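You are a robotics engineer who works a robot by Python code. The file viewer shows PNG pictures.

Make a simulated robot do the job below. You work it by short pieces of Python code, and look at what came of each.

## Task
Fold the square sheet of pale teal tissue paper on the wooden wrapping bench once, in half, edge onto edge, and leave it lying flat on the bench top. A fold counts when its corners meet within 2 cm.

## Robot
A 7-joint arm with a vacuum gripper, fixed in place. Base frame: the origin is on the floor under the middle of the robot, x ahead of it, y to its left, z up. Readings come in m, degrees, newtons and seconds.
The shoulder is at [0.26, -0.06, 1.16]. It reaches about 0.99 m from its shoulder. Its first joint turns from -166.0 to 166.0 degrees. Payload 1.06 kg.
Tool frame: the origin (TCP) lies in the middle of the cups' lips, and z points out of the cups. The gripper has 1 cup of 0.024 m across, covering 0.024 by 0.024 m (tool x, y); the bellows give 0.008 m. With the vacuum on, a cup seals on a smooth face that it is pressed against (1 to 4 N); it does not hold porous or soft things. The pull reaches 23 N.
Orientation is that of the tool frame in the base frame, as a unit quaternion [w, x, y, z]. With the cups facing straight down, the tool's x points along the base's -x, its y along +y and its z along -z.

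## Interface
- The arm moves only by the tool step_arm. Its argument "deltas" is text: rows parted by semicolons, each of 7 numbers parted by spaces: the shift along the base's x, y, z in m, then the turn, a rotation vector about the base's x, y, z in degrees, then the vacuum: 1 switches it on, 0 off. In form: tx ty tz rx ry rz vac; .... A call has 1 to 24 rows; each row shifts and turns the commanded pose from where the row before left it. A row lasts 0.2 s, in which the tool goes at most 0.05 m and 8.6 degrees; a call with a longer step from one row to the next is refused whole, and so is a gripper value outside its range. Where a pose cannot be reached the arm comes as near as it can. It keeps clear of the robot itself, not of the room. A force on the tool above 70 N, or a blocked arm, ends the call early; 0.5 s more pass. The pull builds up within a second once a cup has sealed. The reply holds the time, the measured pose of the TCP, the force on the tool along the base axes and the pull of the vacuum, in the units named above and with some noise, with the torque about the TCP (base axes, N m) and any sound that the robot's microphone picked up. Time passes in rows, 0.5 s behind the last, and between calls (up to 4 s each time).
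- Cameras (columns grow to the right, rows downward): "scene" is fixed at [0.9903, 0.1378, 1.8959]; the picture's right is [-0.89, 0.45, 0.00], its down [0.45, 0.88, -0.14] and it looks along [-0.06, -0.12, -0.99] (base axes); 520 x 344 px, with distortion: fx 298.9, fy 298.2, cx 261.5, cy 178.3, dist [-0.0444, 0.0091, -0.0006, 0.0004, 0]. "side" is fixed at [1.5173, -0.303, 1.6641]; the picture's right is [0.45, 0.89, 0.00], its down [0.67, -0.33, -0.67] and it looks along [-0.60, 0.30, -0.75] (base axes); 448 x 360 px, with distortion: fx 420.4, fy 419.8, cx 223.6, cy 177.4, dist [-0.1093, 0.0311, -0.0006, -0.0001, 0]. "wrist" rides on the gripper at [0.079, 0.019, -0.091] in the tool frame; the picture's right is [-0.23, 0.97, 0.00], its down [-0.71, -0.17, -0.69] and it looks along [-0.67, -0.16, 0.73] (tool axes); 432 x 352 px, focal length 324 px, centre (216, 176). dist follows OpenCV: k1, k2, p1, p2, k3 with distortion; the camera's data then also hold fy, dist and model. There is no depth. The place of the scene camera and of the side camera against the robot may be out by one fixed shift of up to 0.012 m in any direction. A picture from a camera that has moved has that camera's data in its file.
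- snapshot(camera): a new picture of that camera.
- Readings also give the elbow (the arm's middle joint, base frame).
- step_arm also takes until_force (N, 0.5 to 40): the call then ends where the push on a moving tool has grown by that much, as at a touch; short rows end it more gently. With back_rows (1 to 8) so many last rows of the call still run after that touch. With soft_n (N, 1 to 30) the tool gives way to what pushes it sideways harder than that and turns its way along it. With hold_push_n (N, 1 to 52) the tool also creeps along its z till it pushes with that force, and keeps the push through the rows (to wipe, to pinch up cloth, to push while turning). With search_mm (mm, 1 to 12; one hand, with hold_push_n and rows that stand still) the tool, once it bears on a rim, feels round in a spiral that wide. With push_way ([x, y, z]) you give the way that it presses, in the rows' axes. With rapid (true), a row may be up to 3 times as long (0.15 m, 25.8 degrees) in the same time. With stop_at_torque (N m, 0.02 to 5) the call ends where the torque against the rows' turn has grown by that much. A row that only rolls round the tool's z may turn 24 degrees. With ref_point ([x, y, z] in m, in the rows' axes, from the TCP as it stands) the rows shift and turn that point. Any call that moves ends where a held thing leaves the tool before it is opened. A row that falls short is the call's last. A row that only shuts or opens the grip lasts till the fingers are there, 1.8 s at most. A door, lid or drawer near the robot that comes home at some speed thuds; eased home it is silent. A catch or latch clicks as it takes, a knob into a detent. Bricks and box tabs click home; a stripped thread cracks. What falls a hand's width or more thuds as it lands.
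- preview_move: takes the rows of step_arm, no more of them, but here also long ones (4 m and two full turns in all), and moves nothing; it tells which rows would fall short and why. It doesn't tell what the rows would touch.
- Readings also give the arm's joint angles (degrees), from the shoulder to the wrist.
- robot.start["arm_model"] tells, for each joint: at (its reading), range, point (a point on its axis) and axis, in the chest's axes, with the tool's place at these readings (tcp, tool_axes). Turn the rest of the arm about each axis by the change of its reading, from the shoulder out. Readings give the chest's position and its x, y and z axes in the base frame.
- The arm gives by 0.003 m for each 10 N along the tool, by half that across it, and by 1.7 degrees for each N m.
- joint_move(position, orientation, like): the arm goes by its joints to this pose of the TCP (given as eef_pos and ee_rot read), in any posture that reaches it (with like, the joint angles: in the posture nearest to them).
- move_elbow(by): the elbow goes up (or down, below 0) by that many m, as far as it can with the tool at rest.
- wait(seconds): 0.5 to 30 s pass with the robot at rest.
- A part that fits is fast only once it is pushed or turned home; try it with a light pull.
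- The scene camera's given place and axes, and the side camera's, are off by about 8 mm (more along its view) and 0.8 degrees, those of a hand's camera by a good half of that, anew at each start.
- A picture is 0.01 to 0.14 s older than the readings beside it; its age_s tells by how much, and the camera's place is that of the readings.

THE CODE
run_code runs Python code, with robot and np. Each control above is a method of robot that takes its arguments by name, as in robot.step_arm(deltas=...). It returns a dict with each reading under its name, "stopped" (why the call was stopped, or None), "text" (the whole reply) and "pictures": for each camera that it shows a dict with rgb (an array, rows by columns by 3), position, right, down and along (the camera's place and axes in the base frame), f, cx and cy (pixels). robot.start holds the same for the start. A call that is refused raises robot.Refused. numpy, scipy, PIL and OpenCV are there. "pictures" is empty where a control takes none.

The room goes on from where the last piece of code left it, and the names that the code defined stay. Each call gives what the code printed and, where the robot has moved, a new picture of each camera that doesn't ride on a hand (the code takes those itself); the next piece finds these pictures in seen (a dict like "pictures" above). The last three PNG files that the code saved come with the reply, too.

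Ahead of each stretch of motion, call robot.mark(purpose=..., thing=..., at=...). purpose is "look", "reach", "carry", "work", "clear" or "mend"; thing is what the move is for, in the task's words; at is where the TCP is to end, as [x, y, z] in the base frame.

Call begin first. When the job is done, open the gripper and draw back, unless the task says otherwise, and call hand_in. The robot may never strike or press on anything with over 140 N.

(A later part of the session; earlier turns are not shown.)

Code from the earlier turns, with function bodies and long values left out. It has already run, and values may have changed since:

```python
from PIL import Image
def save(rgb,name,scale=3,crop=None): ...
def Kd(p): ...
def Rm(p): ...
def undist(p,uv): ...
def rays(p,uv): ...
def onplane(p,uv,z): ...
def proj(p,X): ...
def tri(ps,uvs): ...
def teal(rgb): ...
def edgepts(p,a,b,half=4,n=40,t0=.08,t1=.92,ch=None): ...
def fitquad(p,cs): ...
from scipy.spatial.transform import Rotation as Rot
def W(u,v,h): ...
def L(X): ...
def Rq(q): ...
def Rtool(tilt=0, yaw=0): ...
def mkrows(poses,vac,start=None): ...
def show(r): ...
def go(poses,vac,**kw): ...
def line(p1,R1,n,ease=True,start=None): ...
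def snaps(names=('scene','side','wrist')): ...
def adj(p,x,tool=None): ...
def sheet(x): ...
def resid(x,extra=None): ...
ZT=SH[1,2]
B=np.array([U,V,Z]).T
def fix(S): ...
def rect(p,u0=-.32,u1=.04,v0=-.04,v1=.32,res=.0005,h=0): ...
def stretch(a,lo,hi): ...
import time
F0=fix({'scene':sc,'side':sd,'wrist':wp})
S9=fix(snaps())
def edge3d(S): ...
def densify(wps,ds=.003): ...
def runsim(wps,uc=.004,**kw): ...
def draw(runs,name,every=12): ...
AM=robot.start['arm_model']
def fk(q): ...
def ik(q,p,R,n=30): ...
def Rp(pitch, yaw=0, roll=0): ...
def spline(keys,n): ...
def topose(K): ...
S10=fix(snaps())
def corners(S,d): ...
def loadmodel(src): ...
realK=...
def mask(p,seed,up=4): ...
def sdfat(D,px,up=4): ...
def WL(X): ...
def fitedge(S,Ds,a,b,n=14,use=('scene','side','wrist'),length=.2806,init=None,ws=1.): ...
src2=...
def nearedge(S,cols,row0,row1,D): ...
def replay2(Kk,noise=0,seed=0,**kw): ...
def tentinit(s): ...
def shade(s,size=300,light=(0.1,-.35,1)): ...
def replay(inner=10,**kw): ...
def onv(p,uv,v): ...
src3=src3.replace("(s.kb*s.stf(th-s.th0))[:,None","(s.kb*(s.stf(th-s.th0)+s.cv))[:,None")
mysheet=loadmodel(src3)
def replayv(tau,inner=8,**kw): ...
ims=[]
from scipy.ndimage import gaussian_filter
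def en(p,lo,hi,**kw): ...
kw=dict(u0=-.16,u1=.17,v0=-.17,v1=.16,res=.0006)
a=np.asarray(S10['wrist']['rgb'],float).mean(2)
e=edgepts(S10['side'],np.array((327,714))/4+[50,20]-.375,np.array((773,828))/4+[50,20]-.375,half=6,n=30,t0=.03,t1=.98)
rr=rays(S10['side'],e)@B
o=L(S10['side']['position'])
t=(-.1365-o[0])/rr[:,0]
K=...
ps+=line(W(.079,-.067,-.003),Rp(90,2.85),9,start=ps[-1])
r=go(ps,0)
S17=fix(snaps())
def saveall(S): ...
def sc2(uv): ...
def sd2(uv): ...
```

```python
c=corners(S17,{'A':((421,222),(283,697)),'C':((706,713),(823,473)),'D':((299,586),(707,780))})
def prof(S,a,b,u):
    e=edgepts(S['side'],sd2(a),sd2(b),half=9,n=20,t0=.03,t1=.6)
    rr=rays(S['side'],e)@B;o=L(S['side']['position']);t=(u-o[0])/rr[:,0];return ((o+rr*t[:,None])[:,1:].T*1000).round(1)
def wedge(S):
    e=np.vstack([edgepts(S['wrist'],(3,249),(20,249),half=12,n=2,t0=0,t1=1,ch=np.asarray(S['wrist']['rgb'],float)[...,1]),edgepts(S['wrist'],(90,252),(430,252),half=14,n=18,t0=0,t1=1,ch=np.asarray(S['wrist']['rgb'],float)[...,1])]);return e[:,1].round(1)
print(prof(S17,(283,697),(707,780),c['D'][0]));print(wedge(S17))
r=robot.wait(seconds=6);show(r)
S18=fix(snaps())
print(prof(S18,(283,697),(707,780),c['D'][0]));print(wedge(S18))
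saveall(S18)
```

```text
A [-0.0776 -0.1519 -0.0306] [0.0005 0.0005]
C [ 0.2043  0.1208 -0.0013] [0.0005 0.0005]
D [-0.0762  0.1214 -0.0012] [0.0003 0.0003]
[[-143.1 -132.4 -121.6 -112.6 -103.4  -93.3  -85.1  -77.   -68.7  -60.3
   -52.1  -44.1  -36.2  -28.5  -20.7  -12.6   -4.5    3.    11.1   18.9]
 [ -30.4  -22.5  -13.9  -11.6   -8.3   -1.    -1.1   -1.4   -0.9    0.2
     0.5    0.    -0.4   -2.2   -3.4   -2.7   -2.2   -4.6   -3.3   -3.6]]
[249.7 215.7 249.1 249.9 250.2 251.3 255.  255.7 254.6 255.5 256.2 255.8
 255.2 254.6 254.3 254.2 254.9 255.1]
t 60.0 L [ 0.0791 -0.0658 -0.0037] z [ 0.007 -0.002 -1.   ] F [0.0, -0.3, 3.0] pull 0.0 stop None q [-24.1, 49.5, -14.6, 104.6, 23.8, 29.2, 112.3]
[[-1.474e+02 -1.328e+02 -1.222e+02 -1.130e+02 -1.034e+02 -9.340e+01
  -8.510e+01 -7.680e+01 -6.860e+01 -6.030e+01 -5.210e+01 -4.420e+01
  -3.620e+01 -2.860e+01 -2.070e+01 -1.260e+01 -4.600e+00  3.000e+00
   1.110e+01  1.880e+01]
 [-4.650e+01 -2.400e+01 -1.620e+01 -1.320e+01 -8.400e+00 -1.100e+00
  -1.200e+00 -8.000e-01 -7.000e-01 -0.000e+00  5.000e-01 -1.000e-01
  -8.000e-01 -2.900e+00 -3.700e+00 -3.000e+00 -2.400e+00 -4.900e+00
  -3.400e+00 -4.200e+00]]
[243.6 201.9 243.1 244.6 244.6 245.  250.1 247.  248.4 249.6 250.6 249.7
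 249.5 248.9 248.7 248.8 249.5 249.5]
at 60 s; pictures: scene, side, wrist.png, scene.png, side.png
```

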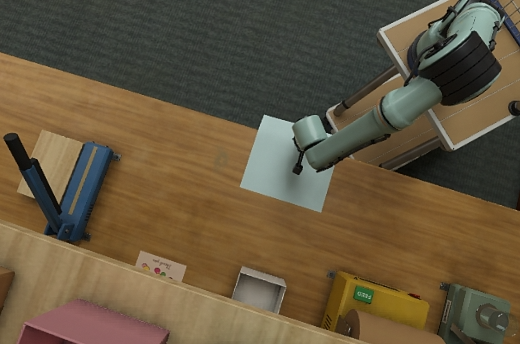

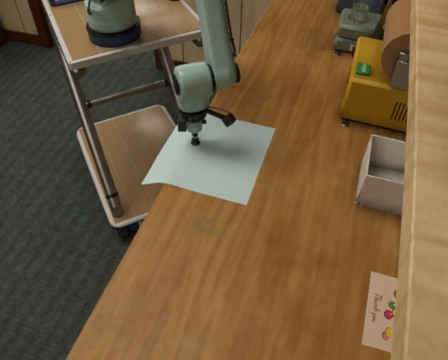

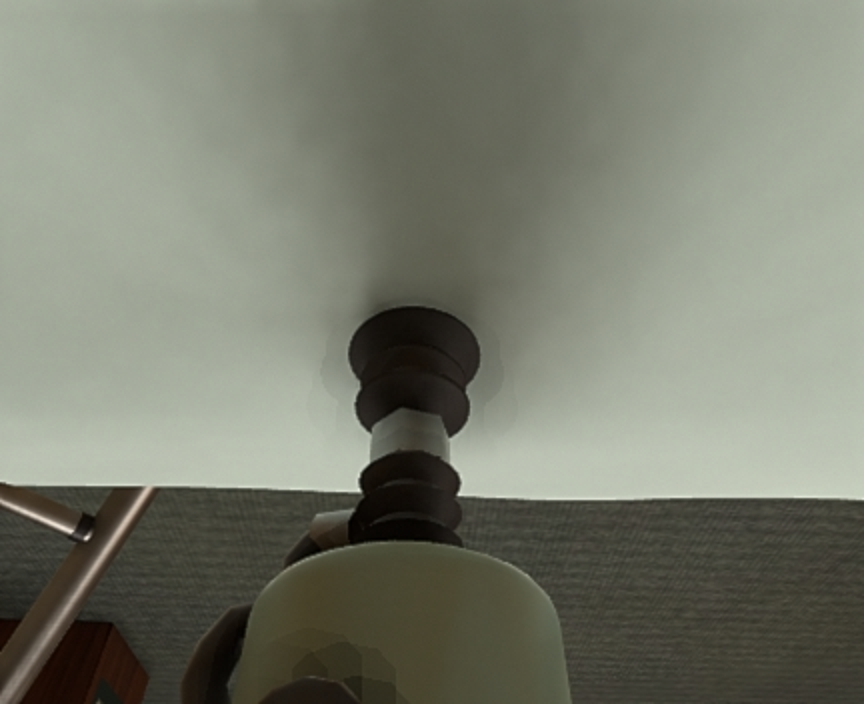

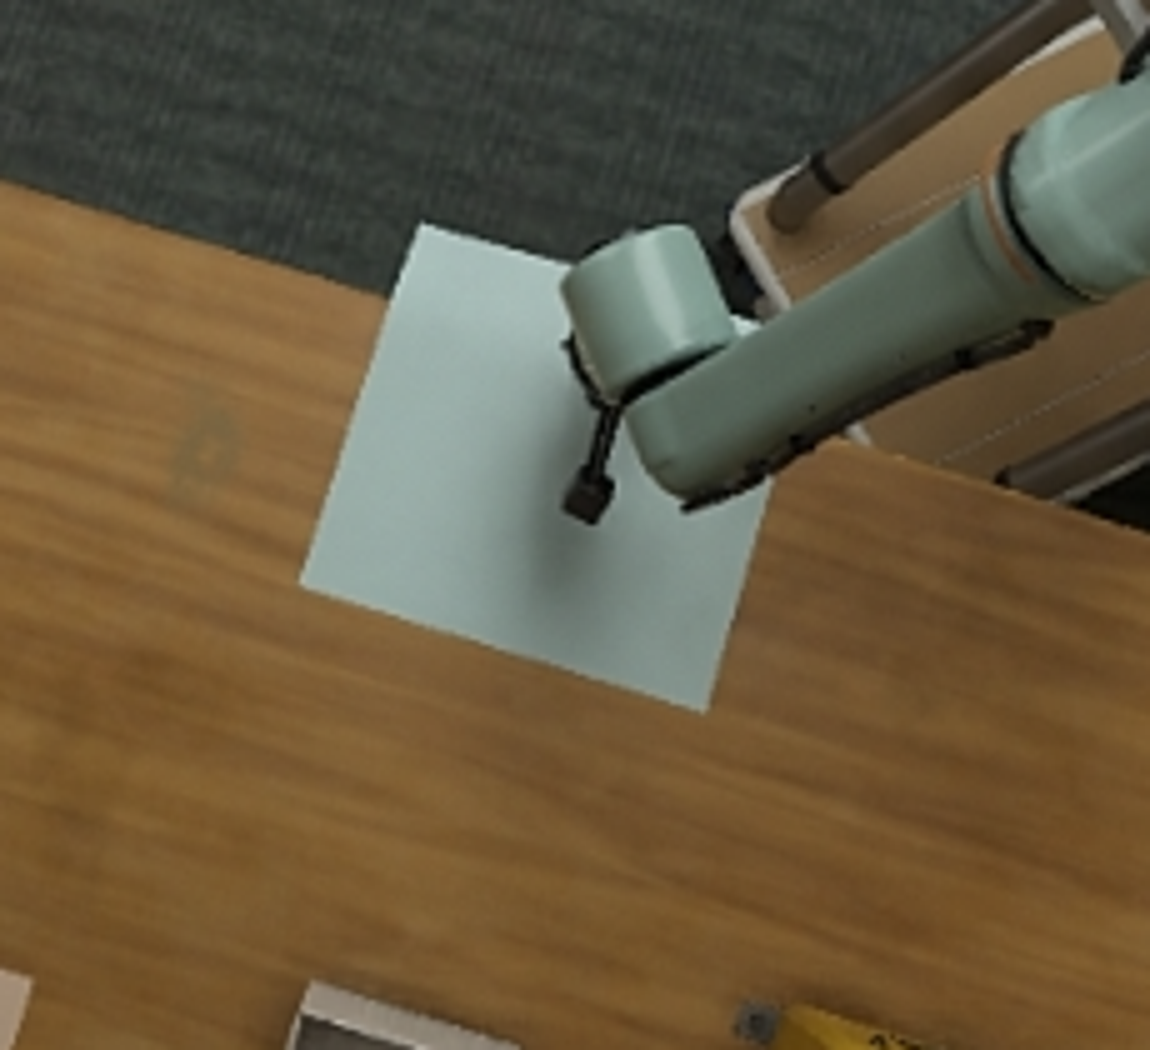

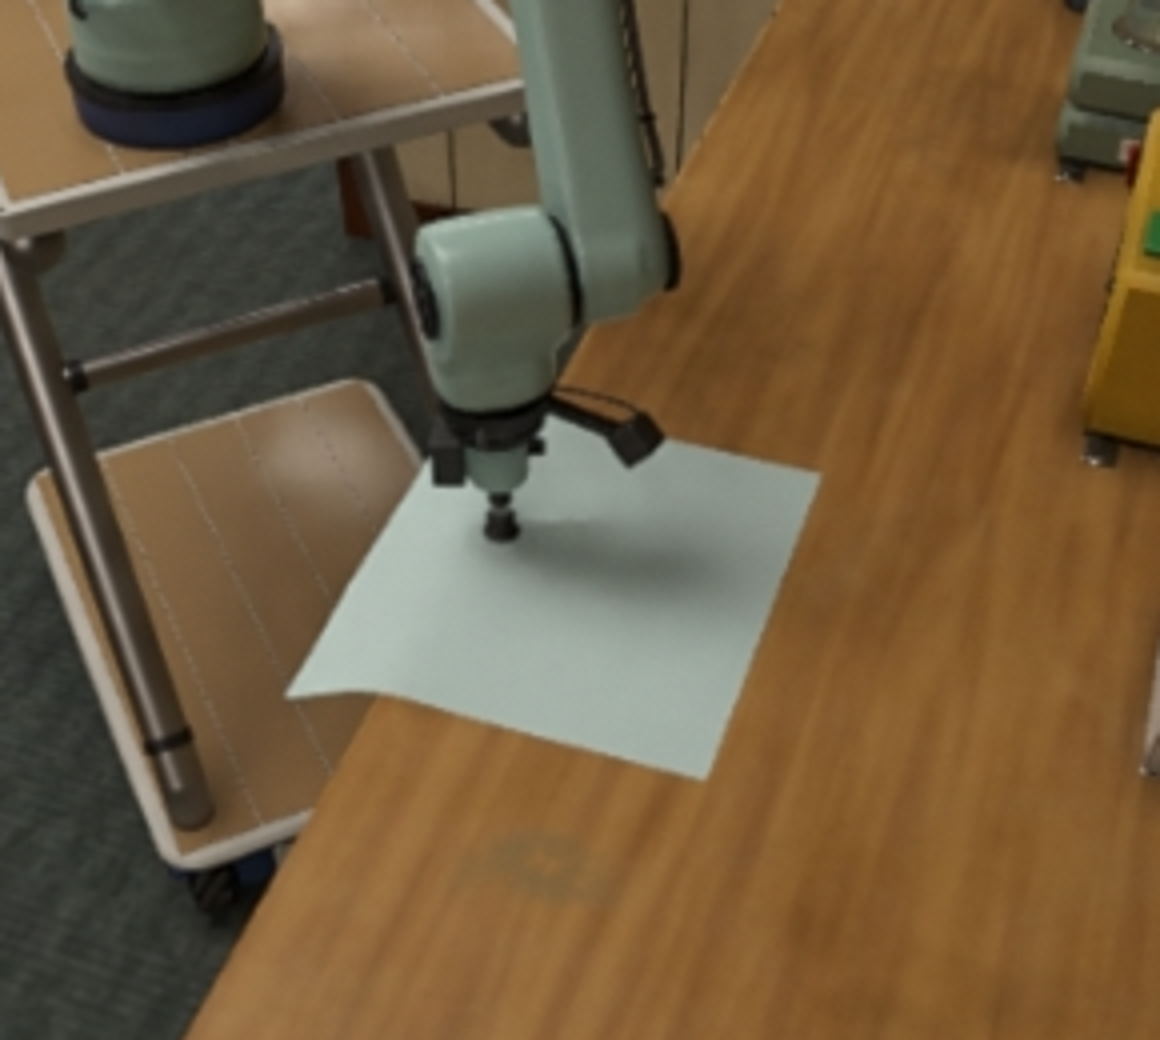

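```python
def droop(v0,**kw):
    s=mysheet.Sheet(v0=v0,**kw)
    for i in range(16): s.step(mysheet.pose(0,-.3,-.1,0),inner=8,outer=2)
    return s.X[[0,s.N],2].mean().round(4)
t=time.time()
print('real: -.019, -.034')
for N in(6,7,8,10):
  for ve in(-.084,-.092):
    for ell in(.05,.06,.07):
      print(N,ve,ell,droop(-.1475,N=N,ve=ve,ell=ell),droop(-.159,N=N,ve=ve,ell=ell),round(time.time()-t))
```

```text
real: -.019, -.034
6 -0.084 0.05 -0.032 -0.0558 2
6 -0.084 0.06 -0.0219 -0.0432 4
6 -0.084 0.07 -0.015 -0.0312 6
6 -0.092 0.05 -0.0209 -0.032 8
6 -0.092 0.06 -0.0137 -0.0219 10
6 -0.092 0.07 -0.0093 -0.015 11
7 -0.084 0.05 -0.0368 -0.0612 14
7 -0.084 0.06 -0.0265 -0.0493 16
7 -0.084 0.07 -0.018 -0.0365 17
7 -0.092 0.05 -0.0199 -0.0386 20
7 -0.092 0.06 -0.0127 -0.0265 22
7 -0.092 0.07 -0.0085 -0.018 24
8 -0.084 0.05 -0.0397 -0.0517 29
8 -0.084 0.06 -0.0302 -0.0387 33
8 -0.084 0.07 -0.0226 -0.0277 36
8 -0.092 0.05 -0.0253 -0.0465 39
8 -0.092 0.06 -0.0165 -0.0332 42
8 -0.092 0.07 -0.011 -0.0232 45
10 -0.084 0.05 -0.0281 -0.0502 51
10 -0.084 0.06 -0.0186 -0.0367 55
10 -0.084 0.07 -0.0128 -0.0258 58
10 -0.092 0.05 -0.024 -0.0369 63
10 -0.092 0.06 -0.0153 -0.0253 67
10 -0.092 0.07 -0.0102 -0.0172 70
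at 60 s; pictures: none, as the robot has not moved
```

```python
def runpath(Kk,v0,inner=8,settle=12,**kw):
    s=mysheet.Sheet(v0=v0,**kw);hist=[]
    for i in range(settle): s.step(mysheet.pose(0,-.3,-.1,0),inner=inner,outer=2)
    s.pose=None
    for k in Kk:
        s.step(mysheet.pose(*k[:4]),outer=2,inner=inner);hist.append((k[1:4],s.X.copy(),0))
    for i in range(4): s.step(mysheet.pose(*k[:4]),outer=2,inner=inner)
    return s,hist
shal=realK[:,:4]-[0,0,.002,0]
deep=np.vstack([[.004,-.098,-.03,-45],spline([(0,.004,-.098,-.03,-45),(1,.004,-.097,-.008,-43),(2,.004,-.088,.018,-30),(3,.004,-.072,.042,-15),(4,.004,-.05,.064,-5)],36)])
t=time.time();ims=[]
print('real shallow A(-.117,.0825) B(-.125,.052) D .149 C .148')
for N,ve,ell,alt,ks in[(6,-.092,.05,0,3e3),(6,-.092,.05,0,1e5),(6,-.092,.05,1,1e5),(8,-.092,.058,0,3e3),(8,-.092,.058,0,1e5),(8,-.092,.058,1,1e5),(7,-.092,.052,0,1e5),(7,-.092,.052,1,1e5)]:
  for nm,Kk,v0 in(('shal',shal,-.1475),('deep',deep,-.159)):
      s,h=runpath(Kk,v0,N=N,ve=ve,ell=ell,alt=alt,mub=.4,muf=1.2,ks=ks);n=N+1
      print(nm,N,alt,ks,s.X[[0,N//2,N],1:].round(3).tolist(),(s.X[[n*N,n*n-1],1]-v0-.28).round(3),round(time.time()-t));ims.append(np.asarray(shade(s)))
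Image.fromarray(np.vstack([np.hstack(ims[i:i+4]) for i in range(0,16,4)])).save('a.png')
```

```text
real shallow A(-.117,.0825) B(-.125,.052) D .149 C .148
shal 6 0 3000.0 [[-0.11, 0.096], [-0.097, 0.107], [-0.11, 0.098]] [-0.002 -0.001] 5
deep 6 0 3000.0 [[-0.097, 0.11], [-0.092, 0.109], [-0.134, 0.057]] [0.009 0.012] 9
shal 6 0 100000.0 [[-0.12, 0.084], [-0.1, 0.105], [-0.128, 0.071]] [0.    0.001] 15
deep 6 0 100000.0 [[-0.101, 0.106], [-0.095, 0.104], [-0.135, 0.047]] [0.011 0.012] 20
shal 6 1 100000.0 [[-0.122, 0.083], [-0.1, 0.105], [-0.122, 0.083]] [0. 0.] 26
deep 6 1 100000.0 [[-0.109, 0.1], [-0.091, 0.111], [-0.109, 0.1]] [0.011 0.011] 31
shal 8 0 3000.0 [[-0.117, 0.087], [-0.101, 0.104], [-0.115, 0.093]] [-0.002  0.003] 37
deep 8 0 3000.0 [[-0.102, 0.104], [-0.079, 0.123], [-0.094, 0.117]] [0.011 0.016] 44
shal 8 0 100000.0 [[-0.112, 0.094], [-0.098, 0.106], [-0.107, 0.101]] [-0.001  0.001] 53
deep 8 0 100000.0 [[-0.099, 0.101], [-0.088, 0.112], [-0.111, 0.088]] [0.021 0.024] 61
shal 8 1 100000.0 [[-0.111, 0.096], [-0.098, 0.107], [-0.111, 0.096]] [-0.  0.] 70
deep 8 1 100000.0 [[-0.098, 0.102], [-0.083, 0.117], [-0.098, 0.102]] [0.024 0.024] 80
shal 7 0 100000.0 [[-0.115, 0.091], [-0.099, 0.105], [-0.124, 0.08]] [-0.001  0.001] 88
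deep 7 0 100000.0 [[-0.083, 0.117], [-0.077, 0.121], [-0.107, 0.102]] [0.008 0.013] 95
shal 7 1 100000.0 [[-0.126, 0.079], [-0.103, 0.102], [-0.111, 0.096]] [-0.001  0.   ] 101
deep 7 1 100000.0 [[-0.096, 0.111], [-0.07, 0.125], [-0.095, 0.112]] [0.008 0.011] 108
at 60 s; pictures: a.png
```

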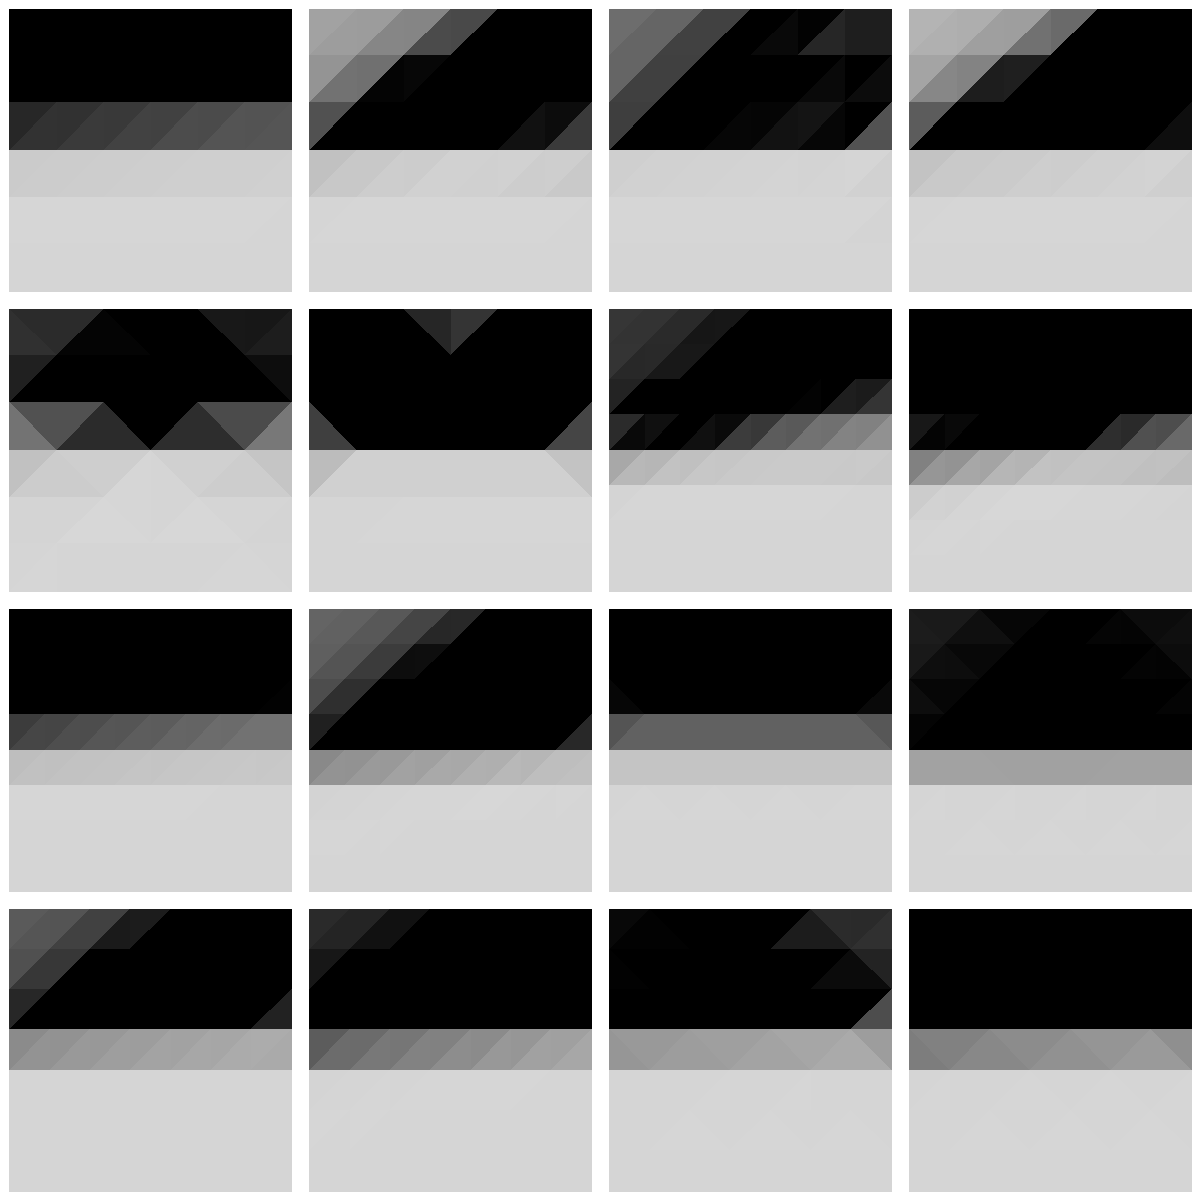

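```python
LIM=np.array(AM['range'])
def Raxis(d,cam):
    z=B@np.array(d,float);z/=np.linalg.norm(z);c=B@np.array(cam,float);c-=z*(c@z);c/=np.linalg.norm(c)
    c0=np.array([.079,.019,0]);c0/=np.linalg.norm(c0);z0=np.array([0,0,1.])
    return Rot.from_matrix(np.array([c,np.cross(z,c),z]).T@np.array([c0,np.cross(z0,c0),z0]))
def desc(q):
    pts,ax,R=fk(q);fe=pts[4]+ax[4]*((pts[5]-pts[4])@ax[4])
    return 'q %s elbow %s wrist %s fore-end %s'%(np.round(q).astype(int),L(pts[3]).round(2),L(pts[5]).round(3),L(fe).round(3))
rng=np.random.RandomState(0)
def sols(p,R,n=80):
    out=[]
    for i in range(n):
        q=ik(LIM[:,0]+rng.rand(7)*(LIM[:,1]-LIM[:,0]),p,R,40);q=(q+180)%360-180
        pts,ax,Rt=fk(q)
        if np.linalg.norm(pts[7]-p)<1e-3 and (R*Rt.inv()).magnitude()<.01 and (q>LIM[:,0]).all() and (q<LIM[:,1]).all(): out.append(q)
    return sorted(out,key=lambda q:(q[5]>0,q[0]))
for nm,p,R in(('toward -u',W(0,-.112,-.045),Raxis([-1,.22,.22],[0,-1,-.3])),('toward +u',W(.128,-.112,-.045),Raxis([1,.3,.22],[0,-1,-.3]))):
    print(nm)
    for q in sols(p,R,120): print(desc(q))
```

```text
toward -u
q [-64 109 -51  99  95 -48 -69] elbow [ 0.5 -0.1  0.1] wrist [ 0.189 -0.154 -0.087] fore-end [ 0.198 -0.09  -0.11 ]
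q [-61 106 -48  99  92 -52 -68] elbow [ 0.49 -0.09  0.12] wrist [ 0.189 -0.154 -0.087] fore-end [ 0.198 -0.09  -0.11 ]
q [-58 103 -44  99  88 -57 -68] elbow [ 0.47 -0.08  0.14] wrist [ 0.189 -0.154 -0.087] fore-end [ 0.198 -0.09  -0.11 ]
q [-36  87 -20 100  67 -86 -75] elbow [ 0.33 -0.06  0.24] wrist [ 0.189 -0.154 -0.087] fore-end [ 0.2   -0.088 -0.103]
q [-33  86 -17 100  65 -89 -77] elbow [ 0.31 -0.07  0.25] wrist [ 0.189 -0.154 -0.087] fore-end [ 0.2   -0.088 -0.101]
q [-25  83  -8 101  58 -97 -81] elbow [ 0.26 -0.08  0.27] wrist [ 0.189 -0.154 -0.087] fore-end [ 0.202 -0.087 -0.096]
q [ -19   82   -2  101   53 -102  -85] elbow [ 0.22 -0.1   0.28] wrist [ 0.189 -0.154 -0.087] fore-end [ 0.203 -0.087 -0.092]
q [ -16   82    2  102   49 -106  -88] elbow [ 0.2  -0.11  0.28] wrist [ 0.189 -0.154 -0.087] fore-end [ 0.203 -0.087 -0.088]
q [  -7   82   11  103   41 -112  -94] elbow [ 0.16 -0.14  0.28] wrist [ 0.189 -0.154 -0.087] fore-end [ 0.205 -0.088 -0.081]
q [ -35   85  -27  120 -118   88  124] elbow [ 0.32 -0.06  0.26] wrist [ 0.189 -0.154 -0.087] fore-end [ 0.184 -0.211 -0.05 ]
toward +u
q [ 22  86  22  72  44 104 -86] elbow [ 0.03 -0.29  0.25] wrist [-0.058 -0.168 -0.086] fore-end [-0.081 -0.114 -0.052]
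q [ 43  98  55  78  15  90 -64] elbow [-0.   -0.42  0.18] wrist [-0.058 -0.168 -0.086] fore-end [-0.08  -0.132 -0.033]
q [ 49 104  65  80   4  88 -55] elbow [ 0.01 -0.46  0.14] wrist [-0.058 -0.168 -0.086] fore-end [-0.078 -0.141 -0.027]
q [ 51 107  70  81  -1  87 -50] elbow [ 0.01 -0.47  0.12] wrist [-0.058 -0.168 -0.086] fore-end [-0.078 -0.146 -0.025]
at 60 s; pictures: none, as the robot has not moved
```

```python
# shelf edge with the adjusted cameras, and the box
r1_=rays(F0['scene'],np.array([[0,657],[1100,1023]])/3);n1=np.cross(*r1_)
r2_=rays(F0['side'],np.array([[1232,5],[1172,1075]])/3);n2=np.cross(*r2_)
for nm,p,rr in(('scene',F0['scene'],r1_),('side',F0['side'],r2_)):
    o=L(p['position']);d=rr@B
    print(nm,o.round(3),[(h,(o+d*((h-o[2])/d[:,2])[:,None])[:,1].round(3).tolist()) for h in(0,.3,.45,.6)])
for nm,a,b in [('box top -u',(728,800),(1098,540)),('box top +u',(857,845),(1116,405))]:
    print(nm,onv(F0['side'],np.array([b])/3,.36).round(3))
print(L(onplane(F0['side'],np.array([[1066,608],[1203,645]])/3,ZT)).round(3))
src4=src3.replace("s.law=law;","s.law=law;s.wall=9.;")
src4=src4.replace("(.009,-.05,-.01),(.021,-.105,-.05)","(.007,-.05,-.01),(.021,-.105,-.048)")
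src4=src4.replace("(s.Sf,lambda P:s.toolsdf(P,pose),s.kc)):","(s.Sf,lambda P:s.toolsdf(P,pose),s.kc),(s.Sw,lambda P:(np.where(P[:,2]<.08,s.wall-P[:,1],1),np.tile([0,-1.,0],(len(P),1))),s.kc)):")
src4=src4.replace("s.anch={};","s.Sw=s.samples(np.linspace(.07,.21,5),[0,side]);")
src4=src4.replace("np.arange(0,.1751,.0035))","np.arange(0,.1051,.0035))")
mysheet=loadmodel(src4)
def notchpose(v,h,p):
    a=np.radians(p);return (v+.0455*np.cos(a)-.010*np.sin(a),h-.0455*np.sin(a)-.010*np.cos(a),p)
def planB(path,**kw):
    s=mysheet.Sheet(**kw);s.X=tentinit(s);s.visc=30;s.ve=-1;s.wall=.152
    P=densify(path,.0025);ps_=mysheet.pose(.004,*P[0]);hist=[]
    for i in range(4): s.step(ps_)
    s.visc=.3
    for i in range(8): s.step(ps_,outer=2,inner=5)
    for p in P:
        s.step(mysheet.pose(.004,*p),outer=2,inner=6);hist.append((p,s.X.copy(),s.cons[2][1].sum()/.0784))
    return s,hist
path=[notchpose(-.112,.094,50),notchpose(-.09,.097,52),notchpose(-.06,.105,55),notchpose(-.03,.12,55),(.03,.095,45),(.06,.085,45),(.085,.06,55),(.097,.03,60),(.10,.008,62)]
runs=[];t=time.time()
for N,ell,alt,ks in[(6,.052,0,1e4),(6,.052,1,1e4),(8,.058,0,5e4),(8,.058,1,5e4)]:
    s,h=planB(path,N=N,ell=ell,alt=alt,ks=ks,mub=.2,muf=.7);runs.append((str((N,alt)),s,h));print(round(time.time()-t),np.round([x[2] for x in h[::5]],1),s.X[[0,N,N*(N+1),-1]].round(3).tolist())
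draw(runs,'a.png',8)
```

```text
scene [0.025 0.192 0.983] [(0, [0.471, 0.466]), (0.3, [0.386, 0.383]), (0.45, [0.343, 0.341]), (0.6, [0.301, 0.299])]
side [-0.66   0.253  0.761] [(0, [0.47, 0.471]), (0.3, [0.384, 0.385]), (0.45, [0.342, 0.342]), (0.6, [0.299, 0.299])]
box top -u [[-0.021  0.36   0.114]]
box top +u [[0.129 0.36  0.112]]
[[0.011 0.362 0.   ]
 [0.009 0.469 0.   ]]
12 [0.  0.4 0.6 0.6 0.7 0.9 1.  0.6 1.9 3.7 5.8 0.8 0.5 0.5 0.4 0.2 0.3 0.1
 0.1 0.1 0.2] [[-0.043, 0.216, 0.001], [0.061, -0.035, -0.0], [0.132, 0.168, 0.111], [0.235, 0.032, 0.002]]
27 [0.  0.7 1.2 1.1 1.  1.1 1.1 1.1 0.9 0.5 0.4 0.2 0.2 0.2 0.3 0.3 0.1 0.
 0.1 0.1 0. ] [[0.009, -0.004, 0.045], [0.08, 0.178, 0.003], [-0.222, -0.007, 0.018], [-0.147, 0.226, 0.116]]
44 [0.  2.2 0.7 0.7 0.6 0.6 0.6 0.6 0.6 0.7 0.7 0.7 1.1 0.8 2.9 2.1 2.4 2.5
 2.2 1.8 1.5] [[-0.12, 0.033, 0.017], [0.067, 0.093, 0.0], [-0.134, 0.159, 0.076], [0.11, 0.161, 0.032]]
58 [0.  1.  1.1 1.1 1.  0.8 0.9 1.4 1.4 1.3 0.9 0.5 0.3 0.2 0.1 0.  0.  0.
 0.  0.2 0.4] [[0.0, -0.053, 0.002], [-0.006, 0.223, 0.003], [-0.279, -0.062, 0.009], [-0.286, 0.218, 0.009]]
at 60 s; pictures: a.png
```

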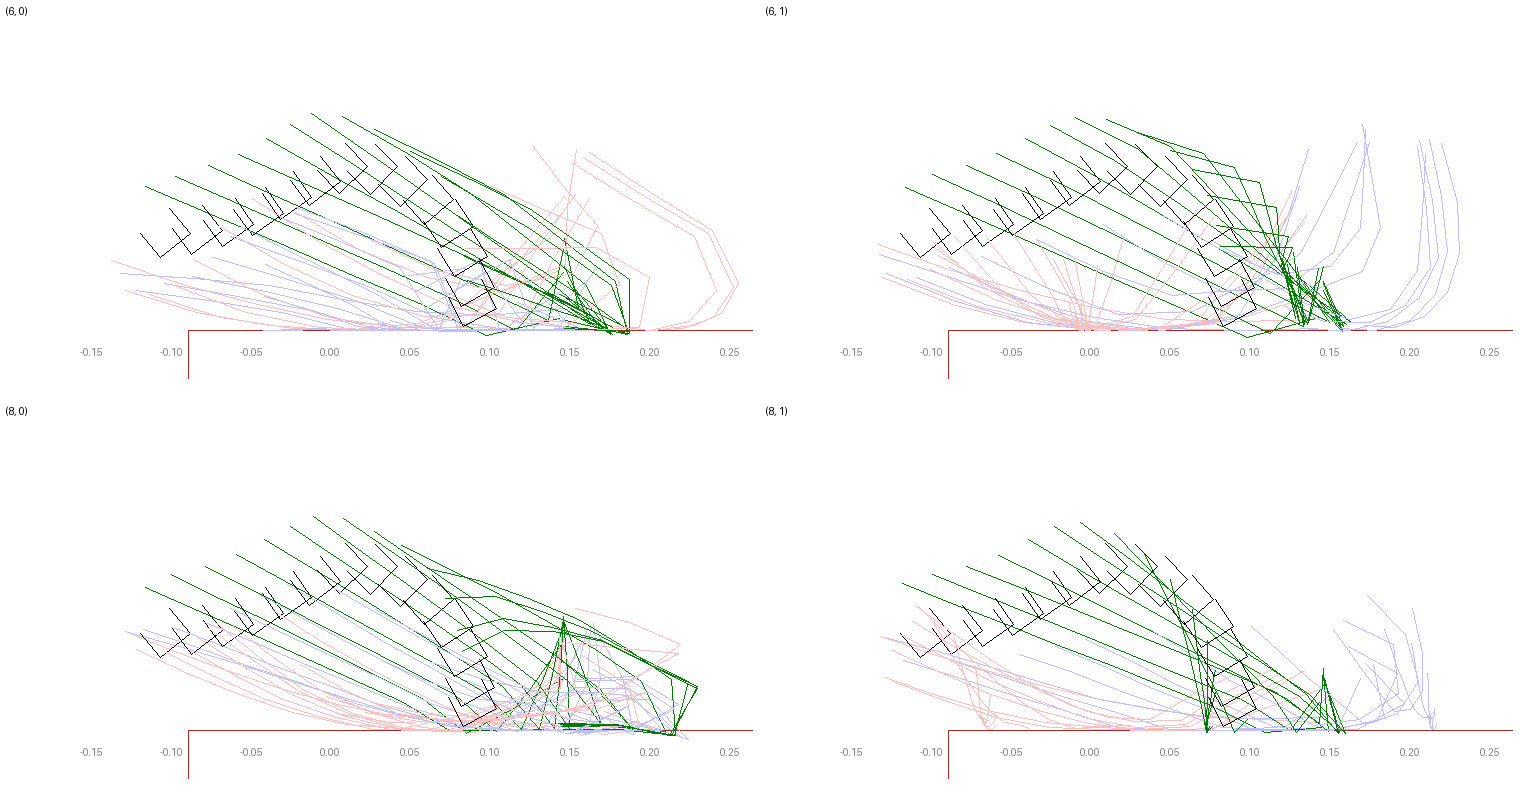

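```python
src5=src4.replace("+.5*s.visc*(s.m[:,None]*dX*dX).sum()/.01","+.5*s.visc*(s.m[:,None]*dX*dX).sum()/.01")
mysheet=loadmodel(src5)
res_scan=[]
def trial(par,seed=0):
    par=dict(par);visc=par.pop('visc');inner=par.pop('inner')
    s=mysheet.Sheet(**par);s.visc=.3
    for i in range(10): s.step(mysheet.pose(0,-.3,-.1,0),inner=6,outer=2)
    d=s.X[[0,s.N],2].mean();s.pose=None;s.visc=visc
    for k in shal[4:]: s.step(mysheet.pose(*k),outer=2,inner=inner)
    s.visc=.3
    for i in range(5): s.step(mysheet.pose(*k),outer=2,inner=inner)
    n=s.N+1;f=lambda col:np.interp(.5,np.linspace(0,1,n),s.X[col::n,2])
    return dict(droop=d,A=s.X[0,2],B=s.X[s.N,2],slip=s.X[-n:,1].mean()-.1325,mA=f(0),mB=f(s.N)),s
def scan(T):
    t=time.time()
    while time.time()-t<T:
        N=int(rng.choice([4,5,6,7,8]));law=rng.choice(['sin','cub']);ve=rng.choice([-.084,-.092])
        par=dict(N=N,alt=int(rng.choice([0,1,3])),law=str(law),kd=float(rng.choice([.3,1,2,4])),ks=float(rng.choice([1e3,1e4,1e5])),mub=float(rng.choice([.1,.25,.8])),muf=float(rng.choice([.6,1.2])),ve=float(ve),ell=float((.068 if ve>-.09 else .055)*rng.uniform(.9,1.25)),visc=float(rng.choice([.3,3])),inner=6)
        try: o,s=trial(par)
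        except Exception as e: continue
        res_scan.append((par,o))
scan(170)
def report(n=12):
    rs=sorted(res_scan,key=lambda x:-(x[1]['mA']+x[1]['mB']))
    print(len(rs),'real droop -.019 A .0825 B .052 slip .016 mA .031 mB .012')
    for p,o in rs[:n]: print({k:(round(v,3) if isinstance(v,float) else v) for k,v in p.items()},{k:round(float(v),3) for k,v in o.items()})
report()
```

```text
39 real droop -.019 A .0825 B .052 slip .016 mA .031 mB .012
{'N': 4, 'alt': 3, 'law': 'cub', 'kd': 0.3, 'ks': 10000.0, 'mub': 0.8, 'muf': 1.2, 've': -0.084, 'ell': 0.082, 'visc': 3.0, 'inner': 6} {'droop': -0.03, 'A': 0.081, 'B': 0.081, 'slip': 0.005, 'mA': 0.018, 'mB': 0.018}
{'N': 7, 'alt': 1, 'law': 'cub', 'kd': 1.0, 'ks': 100000.0, 'mub': 0.1, 'muf': 1.2, 've': -0.084, 'ell': 0.074, 'visc': 3.0, 'inner': 6} {'droop': -0.019, 'A': 0.072, 'B': 0.069, 'slip': 0.013, 'mA': 0.026, 'mB': 0.01}
{'N': 7, 'alt': 3, 'law': 'cub', 'kd': 0.3, 'ks': 10000.0, 'mub': 0.8, 'muf': 1.2, 've': -0.092, 'ell': 0.066, 'visc': 3.0, 'inner': 6} {'droop': -0.018, 'A': 0.08, 'B': 0.06, 'slip': 0.001, 'mA': 0.012, 'mB': 0.022}
{'N': 4, 'alt': 1, 'law': 'cub', 'kd': 4.0, 'ks': 100000.0, 'mub': 0.25, 'muf': 0.6, 've': -0.092, 'ell': 0.067, 'visc': 3.0, 'inner': 6} {'droop': -0.024, 'A': 0.083, 'B': 0.083, 'slip': 0.013, 'mA': 0.016, 'mB': 0.016}
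{'N': 6, 'alt': 1, 'law': 'cub', 'kd': 1.0, 'ks': 100000.0, 'mub': 0.25, 'muf': 0.6, 've': -0.092, 'ell': 0.064, 'visc': 0.3, 'inner': 6} {'droop': -0.015, 'A': 0.074, 'B': 0.074, 'slip': 0.01, 'mA': 0.016, 'mB': 0.016}
{'N': 4, 'alt': 1, 'law': 'cub', 'kd': 0.3, 'ks': 100000.0, 'mub': 0.25, 'muf': 0.6, 've': -0.084, 'ell': 0.065, 'visc': 3.0, 'inner': 6} {'droop': -0.025, 'A': 0.056, 'B': 0.056, 'slip': 0.012, 'mA': 0.016, 'mB': 0.016}
{'N': 8, 'alt': 0, 'law': 'cub', 'kd': 0.3, 'ks': 100000.0, 'mub': 0.1, 'muf': 1.2, 've': -0.084, 'ell': 0.07, 'visc': 0.3, 'inner': 6} {'droop': -0.027, 'A': 0.071, 'B': 0.046, 'slip': 0.01, 'mA': 0.009, 'mB': 0.023}
{'N': 4, 'alt': 1, 'law': 'cub', 'kd': 2.0, 'ks': 10000.0, 'mub': 0.1, 'muf': 1.2, 've': -0.084, 'ell': 0.062, 'visc': 3.0, 'inner': 6} {'droop': -0.026, 'A': 0.074, 'B': 0.074, 'slip': 0.014, 'mA': 0.016, 'mB': 0.016}
{'N': 5, 'alt': 0, 'law': 'cub', 'kd': 1.0, 'ks': 100000.0, 'mub': 0.8, 'muf': 0.6, 've': -0.084, 'ell': 0.067, 'visc': 0.3, 'inner': 6} {'droop': -0.023, 'A': 0.079, 'B': 0.067, 'slip': 0.004, 'mA': 0.012, 'mB': 0.018}
{'N': 5, 'alt': 1, 'law': 'cub', 'kd': 0.3, 'ks': 1000.0, 'mub': 0.25, 'muf': 0.6, 've': -0.084, 'ell': 0.077, 'visc': 0.3, 'inner': 6} {'droop': -0.022, 'A': 0.086, 'B': 0.086, 'slip': 0.006, 'mA': 0.011, 'mB': 0.018}
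{'N': 8, 'alt': 1, 'law': 'sin', 'kd': 1.0, 'ks': 100000.0, 'mub': 0.1, 'muf': 0.6, 've': -0.084, 'ell': 0.077, 'visc': 0.3, 'inner': 6} {'droop': -0.017, 'A': 0.085, 'B': 0.085, 'slip': 0.011, 'mA': 0.014, 'mB': 0.014}
{'N': 6, 'alt': 3, 'law': 'cub', 'kd': 1.0, 'ks': 100000.0, 'mub': 0.25, 'muf': 1.2, 've': -0.092, 'ell': 0.06, 'visc': 3.0, 'inner': 6} {'droop': -0.02, 'A': 0.068, 'B': 0.068, 'slip': 0.01, 'mA': 0.014, 'mB': 0.014}
at 60 s; pictures: none, as the robot has not moved
```

```python
src6=src5.replace("s.samples(np.arange(.105,.1751,.0035),np.arange(0,.1051,.0035))","s.samples(np.arange(0,.2801,.004),np.arange(0,.0801,.005))")
src6=src6.replace("(.045,-.24,-.13)","(.040,-.24,-.13)")
src6=src6.replace("dd,nn=fn(A@X);ok=dd<0","dd,nn=fn(A@X);ok=dd<0")
mysheet=loadmodel(src6)
def dpose(p,d):
    z=np.array(d,float);z/=np.linalg.norm(z);x=np.cross(z,[0,0,1.]);x/=np.linalg.norm(x)
    return np.array(p,float),np.array([x,np.cross(z,x),z]).T
def rodpose(u,v,h,al,tilt=13,yaw=8):
    # (u,v,h): where the cup's rim touches; al: slope of the sheet there (deg)
    a=np.radians(al);n=np.array([0,np.sin(a),np.cos(a)]);tdown=np.array([0,np.cos(a),-np.sin(a)])
    d=np.array([-1.,0,0])+np.tan(np.radians(tilt))*n+np.tan(np.radians(yaw))*tdown;d/=np.linalg.norm(d)
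    x=n-d*(n@d);x/=np.linalg.norm(x)
    return np.array([u,v,h])-.0145*x,np.array([x,np.cross(d,x),d]).T
variants=[dict(N=7,alt=1,law='cub',kd=1.,ks=1e5,mub=.15,muf=.8,ve=-.084,ell=.074),dict(N=8,alt=0,law='cub',kd=1.,ks=1e5,mub=.15,muf=.8,ve=-.084,ell=.075),dict(N=6,alt=1,law='cub',kd=1.,ks=1e5,mub=.25,muf=.8,ve=-.092,ell=.064),dict(N=8,alt=1,law='sin',kd=1.,ks=1e5,mub=.15,muf=.8,ve=-.084,ell=.075)]
def go_sim(par,poses,inner=6):
    s=mysheet.Sheet(**par);hist=[]
    for i in range(10): s.step(mysheet.pose(0,-.3,-.1,0),inner=6,outer=2)
    s.pose=None
    for p in poses: s.step(p,outer=2,inner=inner);hist.append((np.r_[p[0][1:],0],s.X.copy(),0))
    for i in range(4): s.step(p,outer=2,inner=inner)
    n=s.N+1;f=lambda col:np.interp(.5,np.linspace(0,1,n),s.X[col::n,2])
    return dict(A=s.X[0,2],B=s.X[s.N,2],slip=s.X[-n:,1].mean()-.1325,mA=f(0),mM=f(s.N//2),mB=f(s.N)),s,hist
Kr=spline([(0,-.056,-.112,-.028,0),(1,-.056,-.112,0,3),(2,-.056,-.105,.03,22),(3,-.056,-.09,.056,40),(4,-.056,-.07,.08,55)],42)
rod=[rodpose(*k) for k in Kr];fin=[mysheet.pose(*k) for k in shal[4:]]
t=time.time();runs=[];ims=[]
for par in variants:
    for nm,pp in(('finger',fin),('rod',rod)):
        o,s,h=go_sim(par,pp);print(nm,par['N'],par['alt'],par['law'],{k:round(float(v),3) for k,v in o.items()},round(time.time()-t));runs.append((nm,s,h))
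draw(runs,'a.png',10)
```

```text
finger 7 1 cub {'A': 0.067, 'B': 0.086, 'slip': 0.012, 'mA': 0.011, 'mM': 0.013, 'mB': 0.017} 7
rod 7 1 cub {'A': 0.09, 'B': 0.101, 'slip': 0.017, 'mA': 0.015, 'mM': 0.015, 'mB': 0.015} 15
finger 8 0 cub {'A': 0.078, 'B': 0.077, 'slip': 0.01, 'mA': 0.01, 'mM': 0.014, 'mB': 0.022} 23
rod 8 0 cub {'A': 0.09, 'B': 0.096, 'slip': 0.017, 'mA': 0.015, 'mM': 0.014, 'mB': 0.016} 34
finger 6 1 cub {'A': 0.076, 'B': 0.082, 'slip': 0.007, 'mA': 0.011, 'mM': 0.011, 'mB': 0.019} 39
rod 6 1 cub {'A': 0.098, 'B': 0.101, 'slip': 0.012, 'mA': 0.01, 'mM': 0.01, 'mB': 0.009} 46
finger 8 1 sin {'A': 0.082, 'B': 0.082, 'slip': 0.012, 'mA': 0.012, 'mM': 0.012, 'mB': 0.012} 53
rod 8 1 sin {'A': 0.104, 'B': 0.1, 'slip': 0.012, 'mA': 0.008, 'mM': 0.007, 'mB': 0.006} 61
at 60 s; pictures: a.png
```

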